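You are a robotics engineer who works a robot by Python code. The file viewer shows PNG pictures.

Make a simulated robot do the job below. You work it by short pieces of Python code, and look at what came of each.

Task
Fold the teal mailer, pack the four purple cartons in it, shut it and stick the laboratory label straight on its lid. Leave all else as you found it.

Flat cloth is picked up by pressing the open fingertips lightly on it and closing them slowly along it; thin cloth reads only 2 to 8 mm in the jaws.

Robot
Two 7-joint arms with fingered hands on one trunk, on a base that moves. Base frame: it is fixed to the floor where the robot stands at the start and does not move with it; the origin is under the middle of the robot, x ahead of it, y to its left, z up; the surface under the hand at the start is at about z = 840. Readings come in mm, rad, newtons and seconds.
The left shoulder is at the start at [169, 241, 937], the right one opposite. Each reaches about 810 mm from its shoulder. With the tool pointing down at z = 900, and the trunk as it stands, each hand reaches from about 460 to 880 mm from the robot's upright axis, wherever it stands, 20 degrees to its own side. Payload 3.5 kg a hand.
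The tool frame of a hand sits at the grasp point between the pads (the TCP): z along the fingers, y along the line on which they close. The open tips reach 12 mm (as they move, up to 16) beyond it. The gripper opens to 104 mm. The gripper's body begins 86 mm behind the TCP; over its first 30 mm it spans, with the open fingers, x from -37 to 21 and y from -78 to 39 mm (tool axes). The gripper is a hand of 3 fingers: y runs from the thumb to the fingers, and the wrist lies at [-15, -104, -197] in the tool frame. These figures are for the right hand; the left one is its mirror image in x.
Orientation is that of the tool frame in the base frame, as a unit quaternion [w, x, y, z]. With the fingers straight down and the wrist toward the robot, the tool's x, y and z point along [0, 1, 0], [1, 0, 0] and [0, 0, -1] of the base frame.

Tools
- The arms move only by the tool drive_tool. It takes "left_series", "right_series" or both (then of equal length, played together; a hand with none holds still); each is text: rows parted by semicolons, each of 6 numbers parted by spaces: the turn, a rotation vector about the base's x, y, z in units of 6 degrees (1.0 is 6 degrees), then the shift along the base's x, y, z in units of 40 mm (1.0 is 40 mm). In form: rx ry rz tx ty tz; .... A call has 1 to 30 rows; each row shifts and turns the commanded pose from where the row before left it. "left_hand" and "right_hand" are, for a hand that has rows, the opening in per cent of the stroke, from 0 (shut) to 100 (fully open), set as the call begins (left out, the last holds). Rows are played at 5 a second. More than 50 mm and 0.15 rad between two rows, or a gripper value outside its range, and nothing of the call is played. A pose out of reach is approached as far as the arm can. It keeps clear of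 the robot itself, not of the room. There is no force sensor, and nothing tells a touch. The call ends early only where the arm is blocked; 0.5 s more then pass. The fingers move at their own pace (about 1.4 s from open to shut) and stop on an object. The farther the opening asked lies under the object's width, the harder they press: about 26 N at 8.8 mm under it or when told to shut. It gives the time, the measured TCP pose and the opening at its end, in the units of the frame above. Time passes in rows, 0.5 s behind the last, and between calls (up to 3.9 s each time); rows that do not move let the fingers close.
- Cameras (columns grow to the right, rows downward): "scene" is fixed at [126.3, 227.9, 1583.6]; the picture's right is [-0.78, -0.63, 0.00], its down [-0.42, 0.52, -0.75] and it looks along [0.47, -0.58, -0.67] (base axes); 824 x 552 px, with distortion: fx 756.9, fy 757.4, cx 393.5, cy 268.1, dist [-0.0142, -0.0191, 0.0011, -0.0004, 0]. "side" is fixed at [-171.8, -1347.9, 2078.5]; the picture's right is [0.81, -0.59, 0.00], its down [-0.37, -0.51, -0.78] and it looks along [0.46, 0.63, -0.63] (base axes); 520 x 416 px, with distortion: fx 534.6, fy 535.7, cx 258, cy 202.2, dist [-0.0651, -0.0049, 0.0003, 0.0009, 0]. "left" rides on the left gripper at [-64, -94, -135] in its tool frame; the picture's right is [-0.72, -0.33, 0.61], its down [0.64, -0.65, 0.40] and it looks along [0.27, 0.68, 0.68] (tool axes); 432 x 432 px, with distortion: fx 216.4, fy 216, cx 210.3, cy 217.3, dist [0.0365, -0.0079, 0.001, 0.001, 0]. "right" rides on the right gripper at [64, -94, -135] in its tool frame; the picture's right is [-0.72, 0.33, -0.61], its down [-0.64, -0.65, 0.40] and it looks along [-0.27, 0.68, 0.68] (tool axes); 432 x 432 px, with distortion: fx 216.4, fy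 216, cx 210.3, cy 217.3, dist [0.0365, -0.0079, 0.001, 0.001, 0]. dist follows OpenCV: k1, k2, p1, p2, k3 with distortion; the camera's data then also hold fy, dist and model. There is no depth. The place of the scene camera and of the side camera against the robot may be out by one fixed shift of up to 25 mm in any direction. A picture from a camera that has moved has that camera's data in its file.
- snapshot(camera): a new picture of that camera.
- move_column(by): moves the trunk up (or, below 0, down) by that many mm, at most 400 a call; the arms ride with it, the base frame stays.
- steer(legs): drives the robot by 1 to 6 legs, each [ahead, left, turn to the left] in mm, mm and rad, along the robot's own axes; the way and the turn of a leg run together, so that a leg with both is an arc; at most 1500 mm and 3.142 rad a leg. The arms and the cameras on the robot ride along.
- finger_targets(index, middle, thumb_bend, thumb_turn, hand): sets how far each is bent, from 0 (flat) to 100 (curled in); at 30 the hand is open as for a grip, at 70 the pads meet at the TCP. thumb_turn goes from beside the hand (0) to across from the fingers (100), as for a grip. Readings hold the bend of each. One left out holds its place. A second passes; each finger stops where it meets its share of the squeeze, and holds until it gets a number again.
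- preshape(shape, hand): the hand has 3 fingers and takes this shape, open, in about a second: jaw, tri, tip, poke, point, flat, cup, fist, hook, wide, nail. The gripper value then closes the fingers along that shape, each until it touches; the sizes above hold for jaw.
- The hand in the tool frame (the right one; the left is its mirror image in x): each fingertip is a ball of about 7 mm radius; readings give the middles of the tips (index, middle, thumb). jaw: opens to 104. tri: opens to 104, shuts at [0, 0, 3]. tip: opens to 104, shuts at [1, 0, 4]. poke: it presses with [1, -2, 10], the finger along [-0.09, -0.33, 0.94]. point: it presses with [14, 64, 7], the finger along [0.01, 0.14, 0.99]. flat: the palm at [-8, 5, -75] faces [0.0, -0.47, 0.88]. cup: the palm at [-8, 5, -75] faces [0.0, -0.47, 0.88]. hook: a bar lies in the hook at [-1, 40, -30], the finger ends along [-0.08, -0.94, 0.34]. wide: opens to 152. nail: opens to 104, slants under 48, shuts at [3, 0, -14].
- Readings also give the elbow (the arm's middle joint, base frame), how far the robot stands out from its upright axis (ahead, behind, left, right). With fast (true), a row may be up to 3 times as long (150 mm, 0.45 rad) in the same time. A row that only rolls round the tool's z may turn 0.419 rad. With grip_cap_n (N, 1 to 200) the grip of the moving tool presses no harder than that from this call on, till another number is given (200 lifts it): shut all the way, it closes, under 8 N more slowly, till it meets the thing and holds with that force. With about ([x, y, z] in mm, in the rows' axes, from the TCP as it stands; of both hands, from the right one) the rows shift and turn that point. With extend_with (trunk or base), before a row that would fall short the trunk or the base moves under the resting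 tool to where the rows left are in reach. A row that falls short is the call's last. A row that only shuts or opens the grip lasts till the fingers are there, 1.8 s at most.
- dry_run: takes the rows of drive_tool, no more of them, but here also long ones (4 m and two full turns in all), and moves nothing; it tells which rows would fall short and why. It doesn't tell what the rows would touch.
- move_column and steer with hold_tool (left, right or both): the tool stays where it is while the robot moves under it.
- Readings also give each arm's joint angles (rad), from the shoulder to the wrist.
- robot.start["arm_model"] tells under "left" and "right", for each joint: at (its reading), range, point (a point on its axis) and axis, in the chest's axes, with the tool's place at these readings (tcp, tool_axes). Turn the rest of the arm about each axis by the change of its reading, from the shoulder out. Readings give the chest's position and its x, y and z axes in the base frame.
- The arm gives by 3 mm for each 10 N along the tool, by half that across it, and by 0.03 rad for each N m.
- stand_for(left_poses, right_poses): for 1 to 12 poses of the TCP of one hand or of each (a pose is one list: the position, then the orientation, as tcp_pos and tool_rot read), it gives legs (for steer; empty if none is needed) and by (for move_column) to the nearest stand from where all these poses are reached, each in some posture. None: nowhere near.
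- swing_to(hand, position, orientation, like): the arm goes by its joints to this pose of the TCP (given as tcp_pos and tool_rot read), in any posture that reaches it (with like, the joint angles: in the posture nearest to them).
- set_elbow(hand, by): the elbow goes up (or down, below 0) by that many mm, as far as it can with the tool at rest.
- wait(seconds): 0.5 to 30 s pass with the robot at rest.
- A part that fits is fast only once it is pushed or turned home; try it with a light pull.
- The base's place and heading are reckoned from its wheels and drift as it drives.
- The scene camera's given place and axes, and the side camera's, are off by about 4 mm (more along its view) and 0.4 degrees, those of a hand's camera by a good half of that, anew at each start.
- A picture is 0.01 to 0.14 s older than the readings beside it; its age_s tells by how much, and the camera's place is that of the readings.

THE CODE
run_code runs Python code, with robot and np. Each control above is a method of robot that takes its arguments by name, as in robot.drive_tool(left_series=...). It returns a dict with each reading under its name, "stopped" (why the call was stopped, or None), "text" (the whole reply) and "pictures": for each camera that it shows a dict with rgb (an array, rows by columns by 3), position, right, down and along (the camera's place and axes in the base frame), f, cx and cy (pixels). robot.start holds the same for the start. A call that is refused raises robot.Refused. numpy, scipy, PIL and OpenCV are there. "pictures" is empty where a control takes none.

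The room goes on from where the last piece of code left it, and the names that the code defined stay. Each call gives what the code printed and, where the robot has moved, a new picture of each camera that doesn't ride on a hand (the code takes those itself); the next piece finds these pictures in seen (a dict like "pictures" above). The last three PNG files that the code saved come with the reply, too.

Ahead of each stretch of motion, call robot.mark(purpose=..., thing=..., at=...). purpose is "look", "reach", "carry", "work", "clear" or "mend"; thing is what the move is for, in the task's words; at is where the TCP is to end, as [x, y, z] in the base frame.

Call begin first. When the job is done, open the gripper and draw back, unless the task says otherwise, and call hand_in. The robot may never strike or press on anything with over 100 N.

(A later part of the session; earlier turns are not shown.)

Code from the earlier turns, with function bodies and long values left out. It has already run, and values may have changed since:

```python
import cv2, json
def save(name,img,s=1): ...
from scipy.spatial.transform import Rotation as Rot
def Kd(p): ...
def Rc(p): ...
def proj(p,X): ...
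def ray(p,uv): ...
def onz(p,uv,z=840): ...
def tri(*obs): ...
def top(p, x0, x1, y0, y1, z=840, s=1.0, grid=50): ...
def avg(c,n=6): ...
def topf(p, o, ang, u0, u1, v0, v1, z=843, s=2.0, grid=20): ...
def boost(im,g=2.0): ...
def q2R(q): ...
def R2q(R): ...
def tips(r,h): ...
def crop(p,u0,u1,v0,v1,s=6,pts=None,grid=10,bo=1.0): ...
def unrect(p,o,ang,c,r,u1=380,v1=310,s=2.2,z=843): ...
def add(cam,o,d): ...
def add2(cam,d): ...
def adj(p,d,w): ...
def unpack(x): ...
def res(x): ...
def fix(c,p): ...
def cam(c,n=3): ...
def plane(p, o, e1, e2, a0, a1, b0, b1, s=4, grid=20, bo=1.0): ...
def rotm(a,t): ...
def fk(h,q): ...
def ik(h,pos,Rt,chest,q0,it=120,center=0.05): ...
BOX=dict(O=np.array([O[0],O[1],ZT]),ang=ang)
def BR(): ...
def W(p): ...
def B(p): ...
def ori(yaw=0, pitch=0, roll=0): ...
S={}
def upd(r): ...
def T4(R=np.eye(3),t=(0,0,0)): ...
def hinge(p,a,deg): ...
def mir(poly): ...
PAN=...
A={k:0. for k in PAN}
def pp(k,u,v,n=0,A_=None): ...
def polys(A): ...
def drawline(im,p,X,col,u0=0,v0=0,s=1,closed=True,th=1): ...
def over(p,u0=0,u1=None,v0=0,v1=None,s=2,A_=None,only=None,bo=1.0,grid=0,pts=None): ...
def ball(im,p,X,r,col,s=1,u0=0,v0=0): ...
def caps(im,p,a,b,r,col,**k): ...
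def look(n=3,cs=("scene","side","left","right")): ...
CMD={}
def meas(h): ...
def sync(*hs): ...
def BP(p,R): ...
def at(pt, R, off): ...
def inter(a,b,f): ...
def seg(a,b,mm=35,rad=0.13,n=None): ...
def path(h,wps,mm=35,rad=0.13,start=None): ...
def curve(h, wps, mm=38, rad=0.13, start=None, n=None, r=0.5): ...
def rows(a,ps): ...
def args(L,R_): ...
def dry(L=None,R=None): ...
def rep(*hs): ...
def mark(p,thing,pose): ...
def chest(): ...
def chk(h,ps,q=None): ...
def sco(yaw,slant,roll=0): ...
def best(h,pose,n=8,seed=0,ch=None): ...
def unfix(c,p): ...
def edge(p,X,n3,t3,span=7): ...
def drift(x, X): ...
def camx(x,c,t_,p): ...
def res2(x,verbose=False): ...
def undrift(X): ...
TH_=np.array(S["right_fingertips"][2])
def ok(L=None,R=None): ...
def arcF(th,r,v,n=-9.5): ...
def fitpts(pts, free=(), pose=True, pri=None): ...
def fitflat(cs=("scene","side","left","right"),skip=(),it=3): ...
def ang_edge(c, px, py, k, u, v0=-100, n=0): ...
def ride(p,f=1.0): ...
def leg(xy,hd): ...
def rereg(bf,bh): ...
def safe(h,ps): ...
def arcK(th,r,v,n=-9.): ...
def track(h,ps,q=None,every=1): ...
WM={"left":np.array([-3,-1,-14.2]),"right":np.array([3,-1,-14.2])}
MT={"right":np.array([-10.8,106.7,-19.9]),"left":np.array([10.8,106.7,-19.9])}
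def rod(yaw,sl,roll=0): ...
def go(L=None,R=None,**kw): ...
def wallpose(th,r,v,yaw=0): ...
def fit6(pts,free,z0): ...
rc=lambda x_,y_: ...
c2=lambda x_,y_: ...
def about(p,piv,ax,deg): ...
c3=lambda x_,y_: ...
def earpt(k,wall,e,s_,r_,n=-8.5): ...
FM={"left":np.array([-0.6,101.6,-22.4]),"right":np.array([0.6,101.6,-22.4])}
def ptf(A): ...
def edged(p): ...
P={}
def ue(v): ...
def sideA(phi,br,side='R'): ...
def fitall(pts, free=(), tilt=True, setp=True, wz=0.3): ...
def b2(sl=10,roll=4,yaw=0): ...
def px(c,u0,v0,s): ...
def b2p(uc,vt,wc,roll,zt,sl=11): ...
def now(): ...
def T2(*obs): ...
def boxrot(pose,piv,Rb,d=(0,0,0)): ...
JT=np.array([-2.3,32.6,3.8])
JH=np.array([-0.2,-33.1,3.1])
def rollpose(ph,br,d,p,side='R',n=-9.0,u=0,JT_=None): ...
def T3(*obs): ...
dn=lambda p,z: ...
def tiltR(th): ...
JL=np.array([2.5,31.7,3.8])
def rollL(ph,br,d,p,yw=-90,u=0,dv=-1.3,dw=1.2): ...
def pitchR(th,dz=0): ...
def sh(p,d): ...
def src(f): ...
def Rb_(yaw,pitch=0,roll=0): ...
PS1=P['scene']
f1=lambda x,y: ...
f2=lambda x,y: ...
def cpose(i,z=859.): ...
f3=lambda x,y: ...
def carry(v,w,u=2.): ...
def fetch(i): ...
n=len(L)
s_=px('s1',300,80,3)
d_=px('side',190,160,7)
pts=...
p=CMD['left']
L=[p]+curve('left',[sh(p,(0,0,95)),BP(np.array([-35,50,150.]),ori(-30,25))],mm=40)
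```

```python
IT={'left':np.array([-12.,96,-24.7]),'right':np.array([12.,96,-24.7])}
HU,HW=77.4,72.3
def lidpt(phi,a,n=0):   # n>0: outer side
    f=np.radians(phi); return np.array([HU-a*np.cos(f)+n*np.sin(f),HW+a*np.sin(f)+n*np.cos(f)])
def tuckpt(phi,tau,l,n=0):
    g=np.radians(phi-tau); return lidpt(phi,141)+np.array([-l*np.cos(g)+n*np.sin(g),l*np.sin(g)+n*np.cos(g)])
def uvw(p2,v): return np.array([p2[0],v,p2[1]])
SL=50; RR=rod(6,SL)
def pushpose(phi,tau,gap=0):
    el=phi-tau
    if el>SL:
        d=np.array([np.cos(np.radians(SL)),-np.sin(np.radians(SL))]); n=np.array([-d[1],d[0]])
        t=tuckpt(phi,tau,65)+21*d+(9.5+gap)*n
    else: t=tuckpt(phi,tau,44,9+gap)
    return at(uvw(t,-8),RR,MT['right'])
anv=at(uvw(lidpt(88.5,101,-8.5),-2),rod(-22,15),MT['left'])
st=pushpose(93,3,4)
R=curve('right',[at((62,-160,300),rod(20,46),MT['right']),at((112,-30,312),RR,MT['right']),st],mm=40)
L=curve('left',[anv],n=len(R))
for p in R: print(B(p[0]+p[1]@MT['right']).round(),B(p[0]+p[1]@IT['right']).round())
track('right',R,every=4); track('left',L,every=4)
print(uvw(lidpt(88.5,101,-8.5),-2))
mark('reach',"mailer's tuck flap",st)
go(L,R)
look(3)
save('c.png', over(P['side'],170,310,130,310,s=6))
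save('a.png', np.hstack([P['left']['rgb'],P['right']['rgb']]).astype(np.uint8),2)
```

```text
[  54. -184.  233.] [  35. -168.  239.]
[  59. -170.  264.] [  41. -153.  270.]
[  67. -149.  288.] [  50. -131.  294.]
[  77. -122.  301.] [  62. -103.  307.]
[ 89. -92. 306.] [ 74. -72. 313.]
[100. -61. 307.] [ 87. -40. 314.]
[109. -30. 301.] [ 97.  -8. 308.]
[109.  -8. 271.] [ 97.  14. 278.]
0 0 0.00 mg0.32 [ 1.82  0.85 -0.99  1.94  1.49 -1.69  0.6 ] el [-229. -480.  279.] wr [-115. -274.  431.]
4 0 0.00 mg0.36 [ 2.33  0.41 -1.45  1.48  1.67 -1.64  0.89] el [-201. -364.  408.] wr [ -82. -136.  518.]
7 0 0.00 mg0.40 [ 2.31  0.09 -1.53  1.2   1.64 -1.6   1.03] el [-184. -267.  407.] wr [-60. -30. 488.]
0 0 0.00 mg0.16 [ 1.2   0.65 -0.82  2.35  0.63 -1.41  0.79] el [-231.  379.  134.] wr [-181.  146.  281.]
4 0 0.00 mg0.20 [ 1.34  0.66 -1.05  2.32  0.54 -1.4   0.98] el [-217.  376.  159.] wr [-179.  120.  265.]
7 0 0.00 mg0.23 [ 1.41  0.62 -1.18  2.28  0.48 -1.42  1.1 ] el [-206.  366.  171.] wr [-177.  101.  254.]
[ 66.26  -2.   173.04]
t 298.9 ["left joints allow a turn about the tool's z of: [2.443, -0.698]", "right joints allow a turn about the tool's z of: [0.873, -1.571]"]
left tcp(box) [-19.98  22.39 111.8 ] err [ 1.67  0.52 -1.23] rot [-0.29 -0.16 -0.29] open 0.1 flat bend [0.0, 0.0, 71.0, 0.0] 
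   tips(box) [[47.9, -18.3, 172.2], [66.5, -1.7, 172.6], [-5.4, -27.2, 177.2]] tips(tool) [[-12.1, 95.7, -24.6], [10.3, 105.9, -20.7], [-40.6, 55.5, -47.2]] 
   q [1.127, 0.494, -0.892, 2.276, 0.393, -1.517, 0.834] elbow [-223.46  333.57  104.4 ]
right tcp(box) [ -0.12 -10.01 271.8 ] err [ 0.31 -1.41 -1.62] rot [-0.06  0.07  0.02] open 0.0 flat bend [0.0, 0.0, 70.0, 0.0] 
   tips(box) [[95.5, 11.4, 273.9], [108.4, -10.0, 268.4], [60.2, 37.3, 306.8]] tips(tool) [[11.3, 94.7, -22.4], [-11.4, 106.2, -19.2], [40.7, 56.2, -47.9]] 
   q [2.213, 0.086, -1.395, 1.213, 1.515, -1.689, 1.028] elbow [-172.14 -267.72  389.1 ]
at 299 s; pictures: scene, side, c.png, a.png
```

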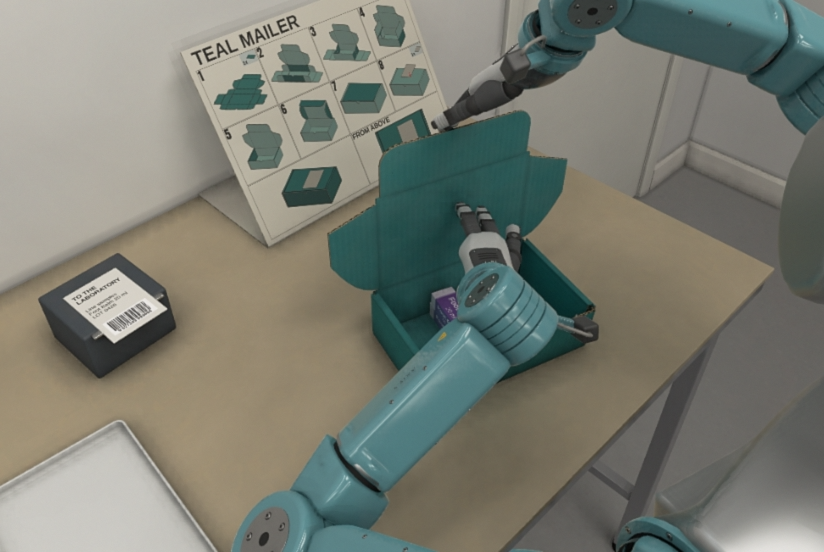

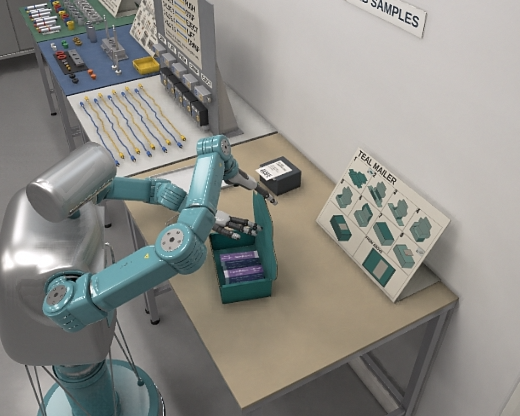

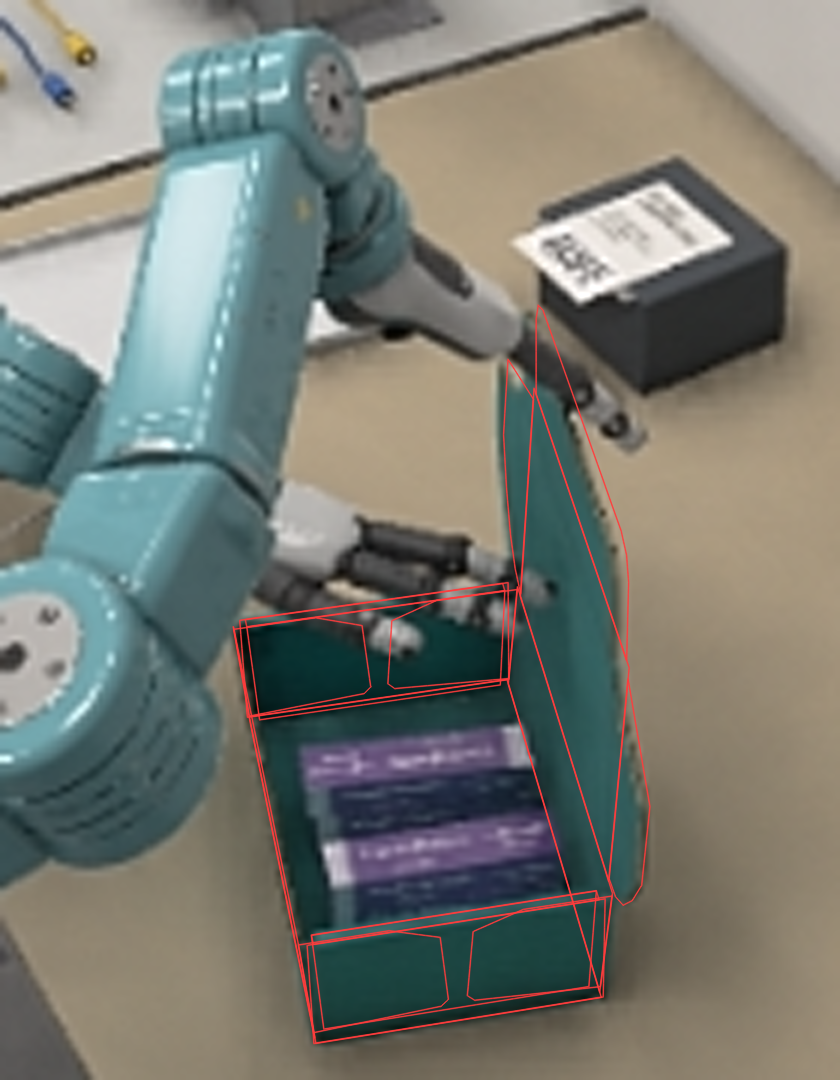

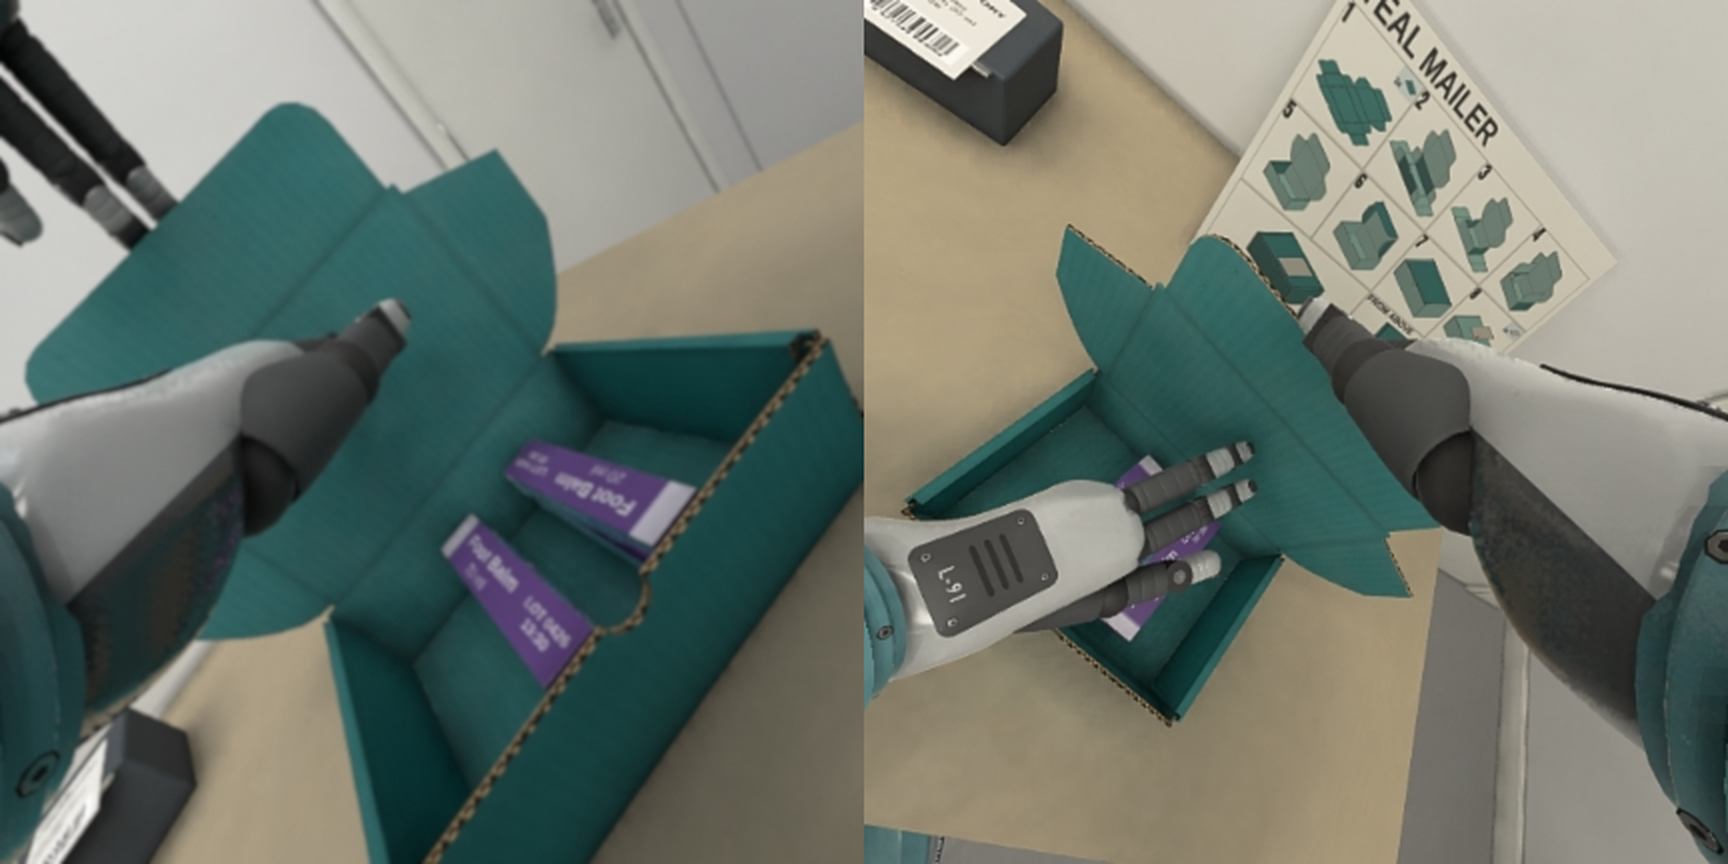

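```python
R=[pushpose(88.5,t) for t in (4,14,25,37,49,61,73,84,94,101,102)]
for p in R: print(B(p[0]+p[1]@MT['right']).round(),B(p[0]+p[1]@IT['right']).round())
mark('work',"mailer's tuck flap",R[-1])
go(None,R)
look(3)
A['lid']=5.9; A['tuck']=100
save('c.png', over(P['side'],170,310,130,310,s=6))
save('b.png', over(P['scene'],300,640,80,440,s=3))
save('a.png', np.hstack([P['left']['rgb'],P['right']['rgb']]).astype(np.uint8),2)
```

```text
[ 88.  -8. 268.] [ 76.  14. 275.]
[ 77.  -8. 266.] [ 65.  14. 273.]
[ 65.  -8. 261.] [ 54.  14. 268.]
[ 54.  -8. 254.] [ 42.  14. 261.]
[ 45.  -8. 248.] [ 34.  14. 255.]
[ 39.  -8. 242.] [ 27.  14. 248.]
[ 34.  -8. 234.] [ 22.  14. 241.]
[ 31.  -8. 226.] [ 19.  14. 233.]
[ 29.  -8. 218.] [ 17.  14. 225.]
[ 29.  -8. 213.] [ 17.  14. 219.]
[ 29.  -8. 212.] [ 17.  14. 219.]
t 301.6 ["right joints allow a turn about the tool's z of: [1.396, -1.571]"]
right tcp(box) [-81.69  -8.38 216.5 ] err [-1.47  0.22  2.05] rot [ 0.2  -0.71  0.41] open 96.2 flat bend [2.0, 1.0, 70.0, 0.0] 
   tips(box) [[13.7, 13.7, 220.0], [25.2, -6.1, 214.3], [-22.1, 39.2, 252.6]] tips(tool) [[11.3, 94.7, -22.4], [-9.7, 104.8, -18.7], [40.7, 56.2, -47.9]] 
   q [2.166, 0.208, -1.405, 1.714, 1.52, -1.684, 1.401] elbow [-165.88 -304.5   373.3 ]
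at 302 s; pictures: scene, side, c.png, b.png, a.png
```

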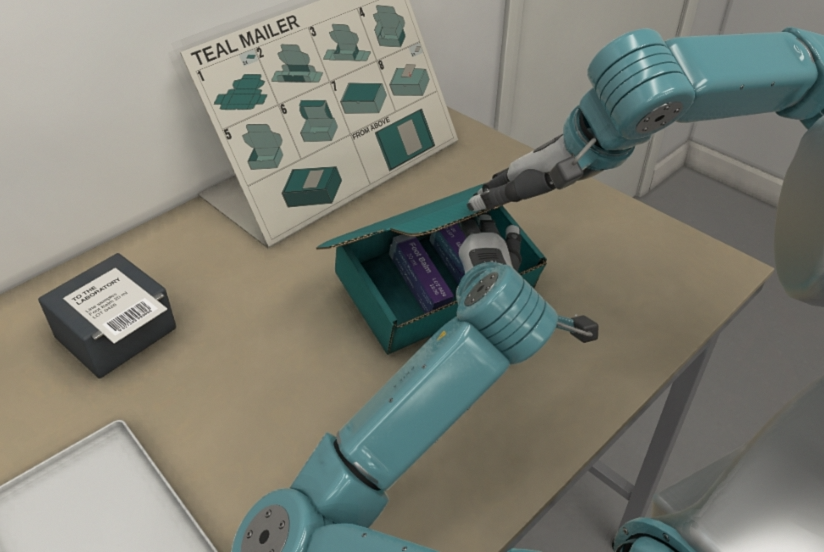

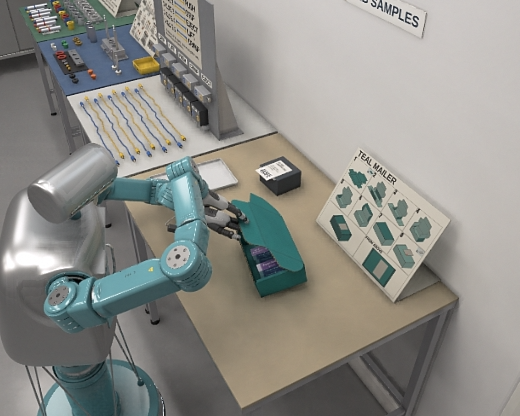

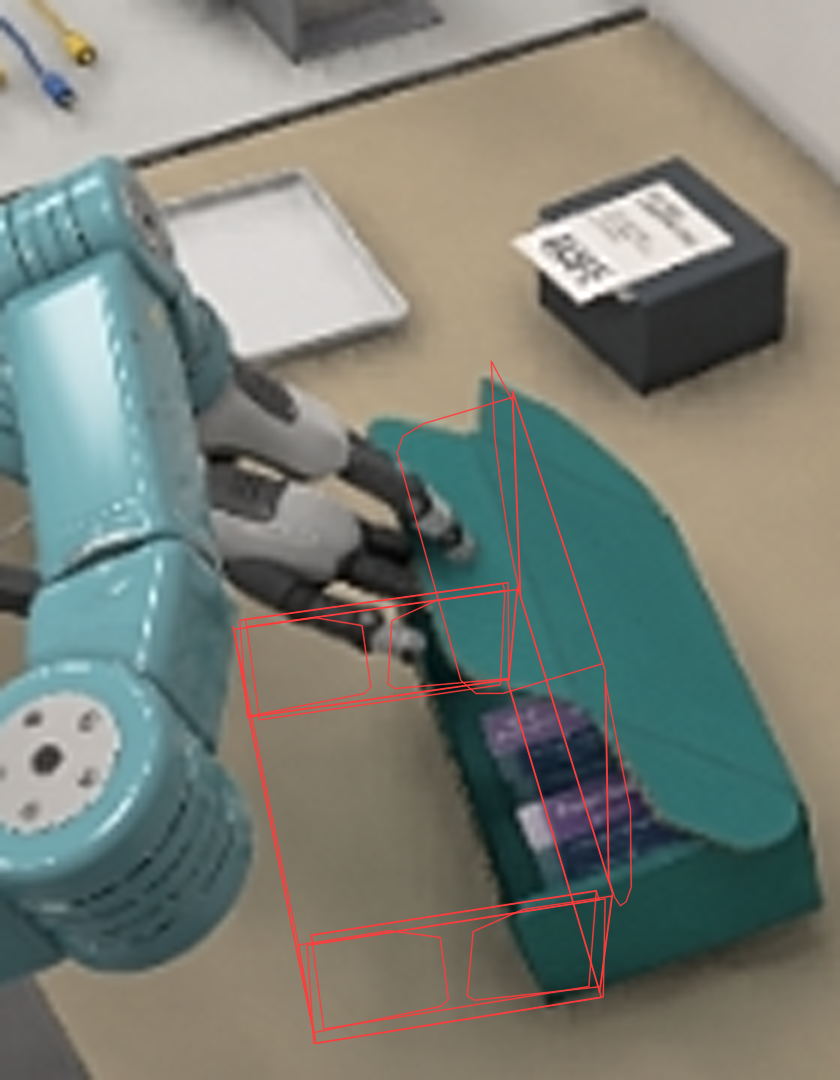

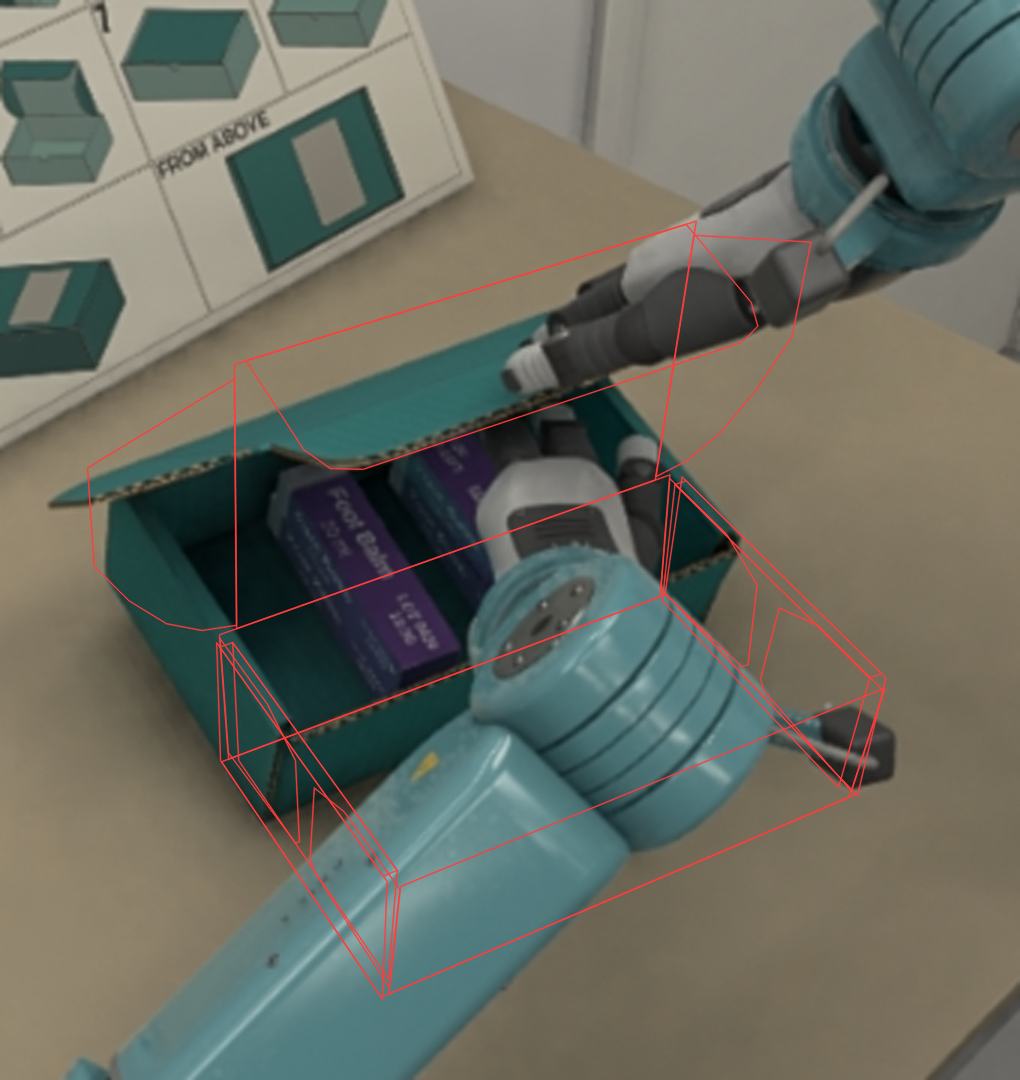

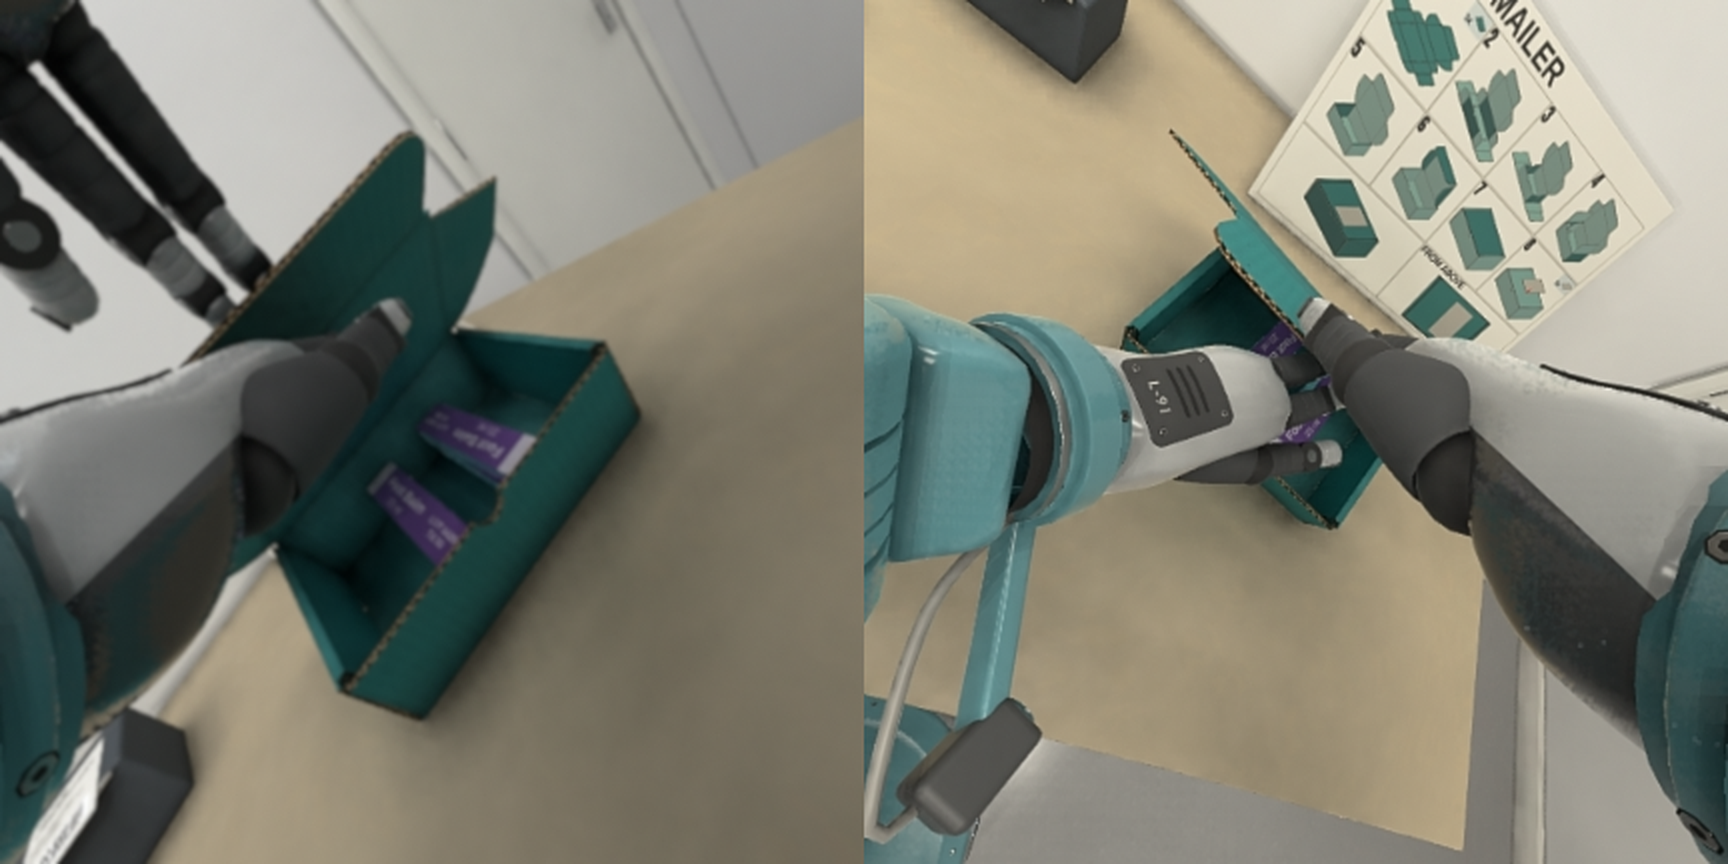

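```python
BOX0=dict(BOX)
BOX['O']=W([125,0,0]); A['lid']=50; A['tuck']=20
s_=px('scene',300,80,3); d_=px('side',170,130,6); l_=px('left',0,0,2); r_=px('right',-432,0,2)
pts=[s_('base',-72,117.5,0,272,820),s_('F',-143,114,0,288,722),s_('F',-143,-114,0,740,541),s_('K',143,114,0,113,497),s_('DL',256,168,0,50,503),s_('lid',284,106,0,272,448),
 d_('base',72,-117.5,0,820,905),d_('base',-72,-117.5,0,550,1003),d_('K',143,-114,0,803,797),d_('DL',256,168,0,483,378),d_('tuck',346,93,0,372,425),
 l_('F',-143,114,0,342,687),l_('F',-143,-114,0,604,342),l_('base',-72,117.5,0,422,717),l_('base',-72,-117.5,0,640,413),l_('K',143,-114,0,455,328),l_('K',143,114,0,275,545),l_('DR',256,-168,0,495,178),l_('DR',205,-168,0,491,240),l_('lid',284,-106,0,425,212),l_('tuck',346,-93,0,413,134),
 r_('DL',256,168,0,1171,130),r_('F',-143,114,0,1128,327),r_('tuck',346,93,0,1217,230)]
fitall(pts,free=('F','K','lid','DL','DR','tuck'),tilt=False)
save('c.png', over(P['side'],190,330,170,310,s=7))
save('b.png', over(P['scene'],300,640,150,400,s=3))
save('a.png', np.hstack([over(P['left'],s=2),over(P['right'],s=2)]))
for k,u,v in (('lid',143,0),('lid',284,0),('tuck',349,0),('DL',256,168),('DL',205,168),('DR',256,-168),('DR',205,-168)): print(k,u,v,pp(k,u,v).round(1))
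rep('left','right'); print(B(np.array([139,41,1100.])), B(chest()[0]) if isinstance(chest(),tuple) else chest())
print('card',B(np.array([807,-328,840.])),B(np.array([755,-740,840.])),'disp',B(np.array([792,-135,840.])))
```

```text
d [-15.1   4.4   0. ] yaw/pitch/roll [ 2.7 -0.  -0. ] {'F': 76.7, 'K': 100.1, 'lid': 31.8, 'DL': -4.3, 'DR': -10.7, 'tuck': 16.8}
res [('scbase', [-4.0, 0.7]), ('scF', [-0.8, 2.8]), ('scF', [-2.1, 0.4]), ('scK', [2.1, 8.2]), ('scDL', [6.1, -0.3]), ('sclid', [-12.8, -0.2]), ('sibase', [-0.1, 7.3]), ('siK', [-0.3, 9.3]), ('siDL', [5.6, 2.5]), ('situck', [6.1, 0.4]), ('lebase', [0.7, 2.1]), ('lebase', [2.3, 1.1]), ('leK', [10.9, 13.3]), ('leK', [15.8, 9.0]), ('leDR', [-4.9, 10.2]), ('leDR', [1.5, 7.5]), ('lelid', [3.4, 11.7]), ('letuck', [-1.0, 14.9]), ('riDL', [4.3, 5.0]), ('riF', [0.9, 2.1]), ('rituck', [8.2, 2.3])]
{'O': array([ 556.77, -413.05,  840.  ]), 'ang': np.float64(-0.37591115363880967)}
lid 143 0 [59.5  0.  71.4]
lid 284 0 [-34.8   0.  176.2]
tuck 349 0 [-90.4   0.  209.9]
DL 256 168 [-12.5 167.8 158.6]
DL 205 168 [ 21.6 167.8 120.6]
DR 256 -168 [  -7.5 -166.9  163.1]
DR 205 -168 [  26.6 -166.9  125.2]
left tcp(box) [-129.04   22.77  110.  ] err [ 1.57 -0.9  -3.03] rot [ 0.05  0.33 -0.32] open 0.1 flat bend [0.0, 0.0, 71.0, 0.0] 
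   tips(box) [[-62.7, -21.5, 169.6], [-42.5, -5.9, 170.3], [-116.3, -27.9, 175.0]] tips(tool) [[-12.1, 95.7, -24.6], [10.5, 106.8, -20.7], [-40.6, 55.5, -47.2]] 
   q [1.14, 0.489, -0.887, 2.278, 0.407, -1.532, 0.834] elbow [-314.6   343.11  102.9 ]
right tcp(box) [-192.02   -3.7   216.5 ] err [-1.46  0.29  2.05] rot [ 0.16 -0.71  0.41] open 96.2 flat bend [2.0, 1.0, 70.0, 0.0] 
   tips(box) [[-95.7, 13.8, 220.0], [-85.2, -6.5, 214.3], [-130.3, 41.0, 252.6]] tips(tool) [[11.3, 94.7, -22.4], [-9.7, 104.8, -18.7], [40.7, 56.2, -47.9]] 
   q [2.166, 0.208, -1.405, 1.714, 1.52, -1.684, 1.401] elbow [-290.15 -295.5   373.3 ]
[-555.29  268.97  260.  ] [-579.31   -7.66  262.4 ]
card [201.53 170.98   0.  ] [ 304.42 -231.35    0.  ] disp [116.73 344.99   0.  ]
at 302 s; pictures: c.png, b.png, a.png
```

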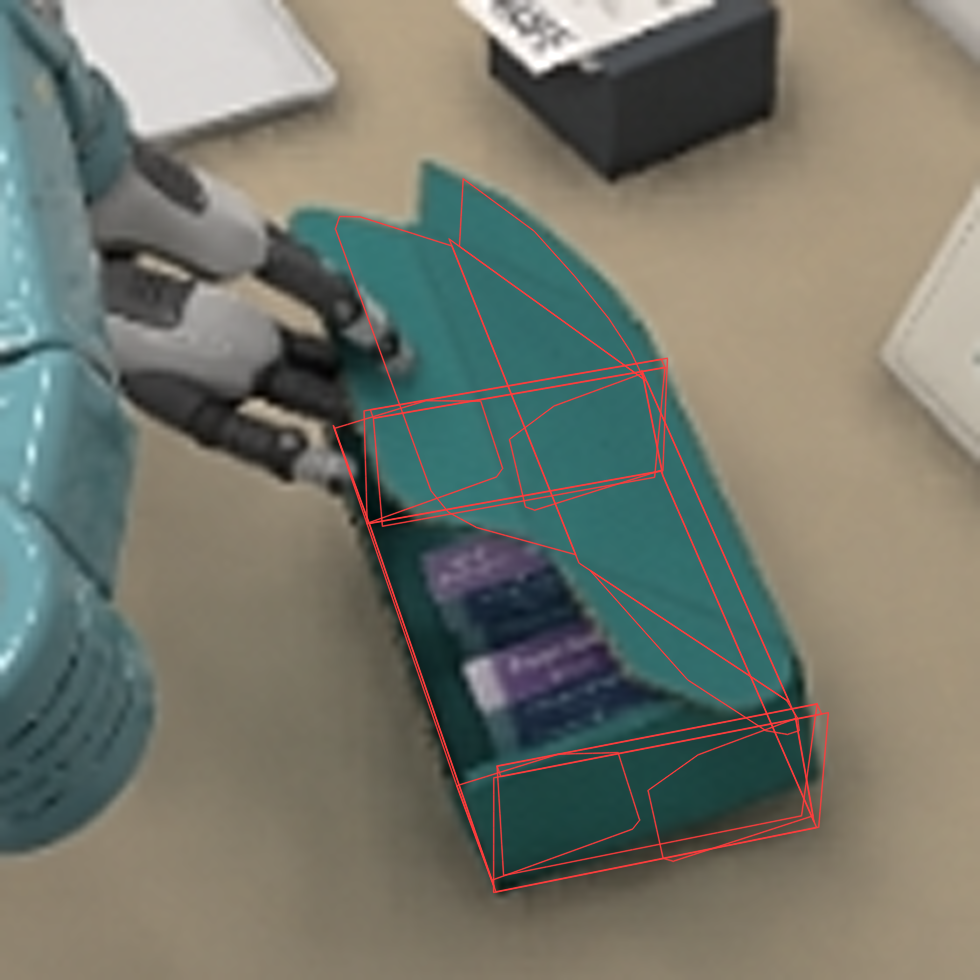

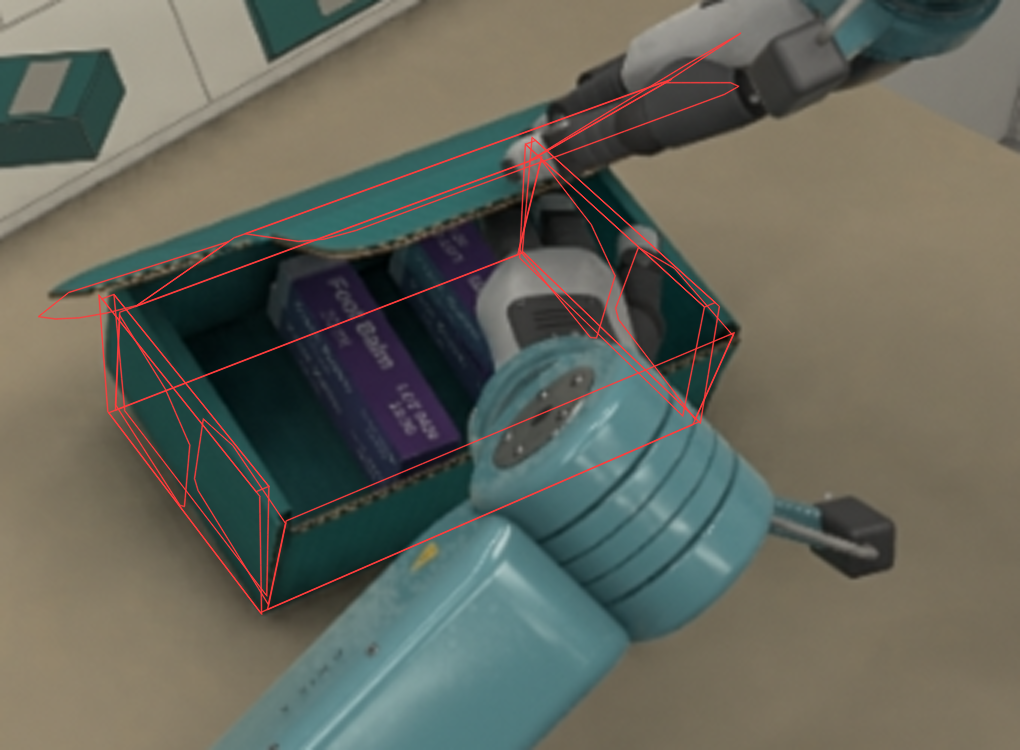

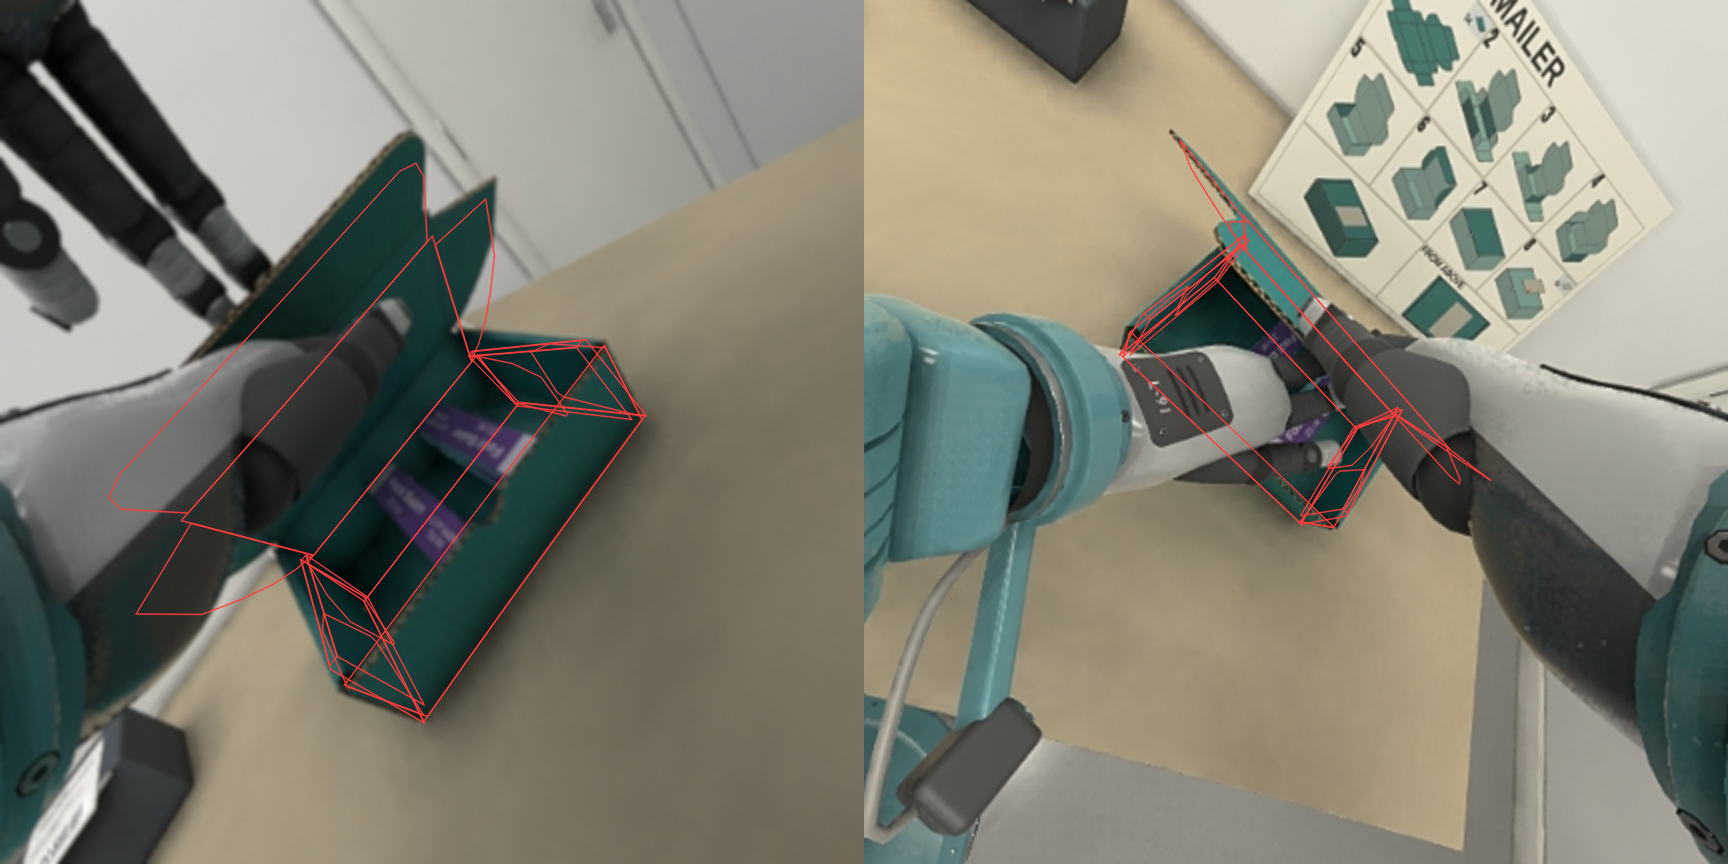

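```python
A.update(F=86,K=85.6,DL=0,DR=2)
z=fitall(pts,free=('lid','DL','DR','tuck'),tilt=True)
Rt=Rot.from_euler("ZYX",[0,z[4],z[5]],degrees=True).as_matrix()
for k,u,v in (('base',-72,0),('base',72,0),('lid',143,0),('lid',284,0),('tuck',349,0),('DL',256,168),('DR',256,-168)): print(k,u,v,(Rt@pp(k,u,v)+[0,0,z[2]]).round(1))
rep('left','right')
```

```text
d [-1.1  0.3 15.4] yaw/pitch/roll [  0.3 -10.4  -0.3] {'lid': 46.0, 'DL': -1.1, 'DR': 1.8, 'tuck': 11.9}
res [('scbase', [-3.8, 0.1]), ('scF', [-0.2, 3.0]), ('scF', [-1.5, -0.7]), ('scK', [-0.5, -8.8]), ('scDL', [9.9, -0.6]), ('sclid', [-7.6, -0.2]), ('siK', [1.1, 1.8]), ('lebase', [-0.2, 1.9]), ('leK', [-1.4, 1.9]), ('leDR', [0.9, -1.7]), ('riF', [0.2, 2.1]), ('rituck', [-0.1, 5.1])]
{'O': array([ 555.86, -412.34,  840.  ]), 'ang': np.float64(-0.37090369927570066)}
base -72 0 [-71.1   0.    4. ]
base 72 0 [70.6  0.  29.9]
lid 143 0 [ 63.2   0.4 100.5]
lid 284 0 [-47.8   1.  187.4]
tuck 349 0 [-106.2    1.3  216.1]
DL 256 168 [-24.9 168.9 170.1]
DR 256 -168 [ -27.2 -167.1  169.6]
left tcp(box) [-127.82   23.09  110.  ] err [ 1.57 -0.9  -3.03] rot [ 0.05  0.33 -0.32] open 0.1 flat bend [0.0, 0.0, 71.0, 0.0] 
   tips(box) [[-61.7, -21.5, 169.6], [-41.4, -6.1, 170.3], [-115.3, -27.6, 175.0]] tips(tool) [[-12.1, 95.7, -24.6], [10.5, 106.8, -20.7], [-40.6, 55.5, -47.2]] 
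   q [1.14, 0.489, -0.887, 2.278, 0.407, -1.532, 0.834] elbow [-311.77  344.36  102.9 ]
right tcp(box) [-190.93   -3.07  216.5 ] err [-1.46  0.3   2.05] rot [ 0.16 -0.72  0.41] open 96.2 flat bend [2.0, 1.0, 70.0, 0.0] 
   tips(box) [[-94.5, 14.0, 220.0], [-84.1, -6.4, 214.3], [-129.0, 41.3, 252.6]] tips(tool) [[11.3, 94.7, -22.4], [-9.7, 104.8, -18.7], [40.7, 56.2, -47.9]] 
   q [2.166, 0.208, -1.405, 1.714, 1.52, -1.684, 1.401] elbow [-290.51 -294.37  373.3 ]
at 302 s; pictures: none, as the robot has not moved
```

```python
look(3)
def overT(p,z,u0,u1,v0,v1,s,only=('base','F','K','lid','DL','DR','tuck')):
    im=crop(p,u0,u1,v0,v1,s=s,grid=0); Rt=Rot.from_euler("ZYX",[0,z[4],z[5]],degrees=True).as_matrix()
    for k in only:
        q=np.array([proj(p,W(Rt@pp(k,u,v)+[0,0,z[2]])) for u,v in PAN[k][3]])
        cv2.polylines(im,[np.int32((q-[u0,v0]+.5)*s)],True,(255,60,60),1,cv2.LINE_AA)
    return im
save('c.png', overT(P['side'],z,190,330,170,310,7))
save('b.png', overT(P['scene'],z,300,600,160,380,4))
save('a.png', np.hstack([overT(P['left'],z,60,340,40,380,3),overT(P['right'],z,100,380,0,340,3)]))
```

```text
at 302 s; pictures: c.png, b.png, a.png
```

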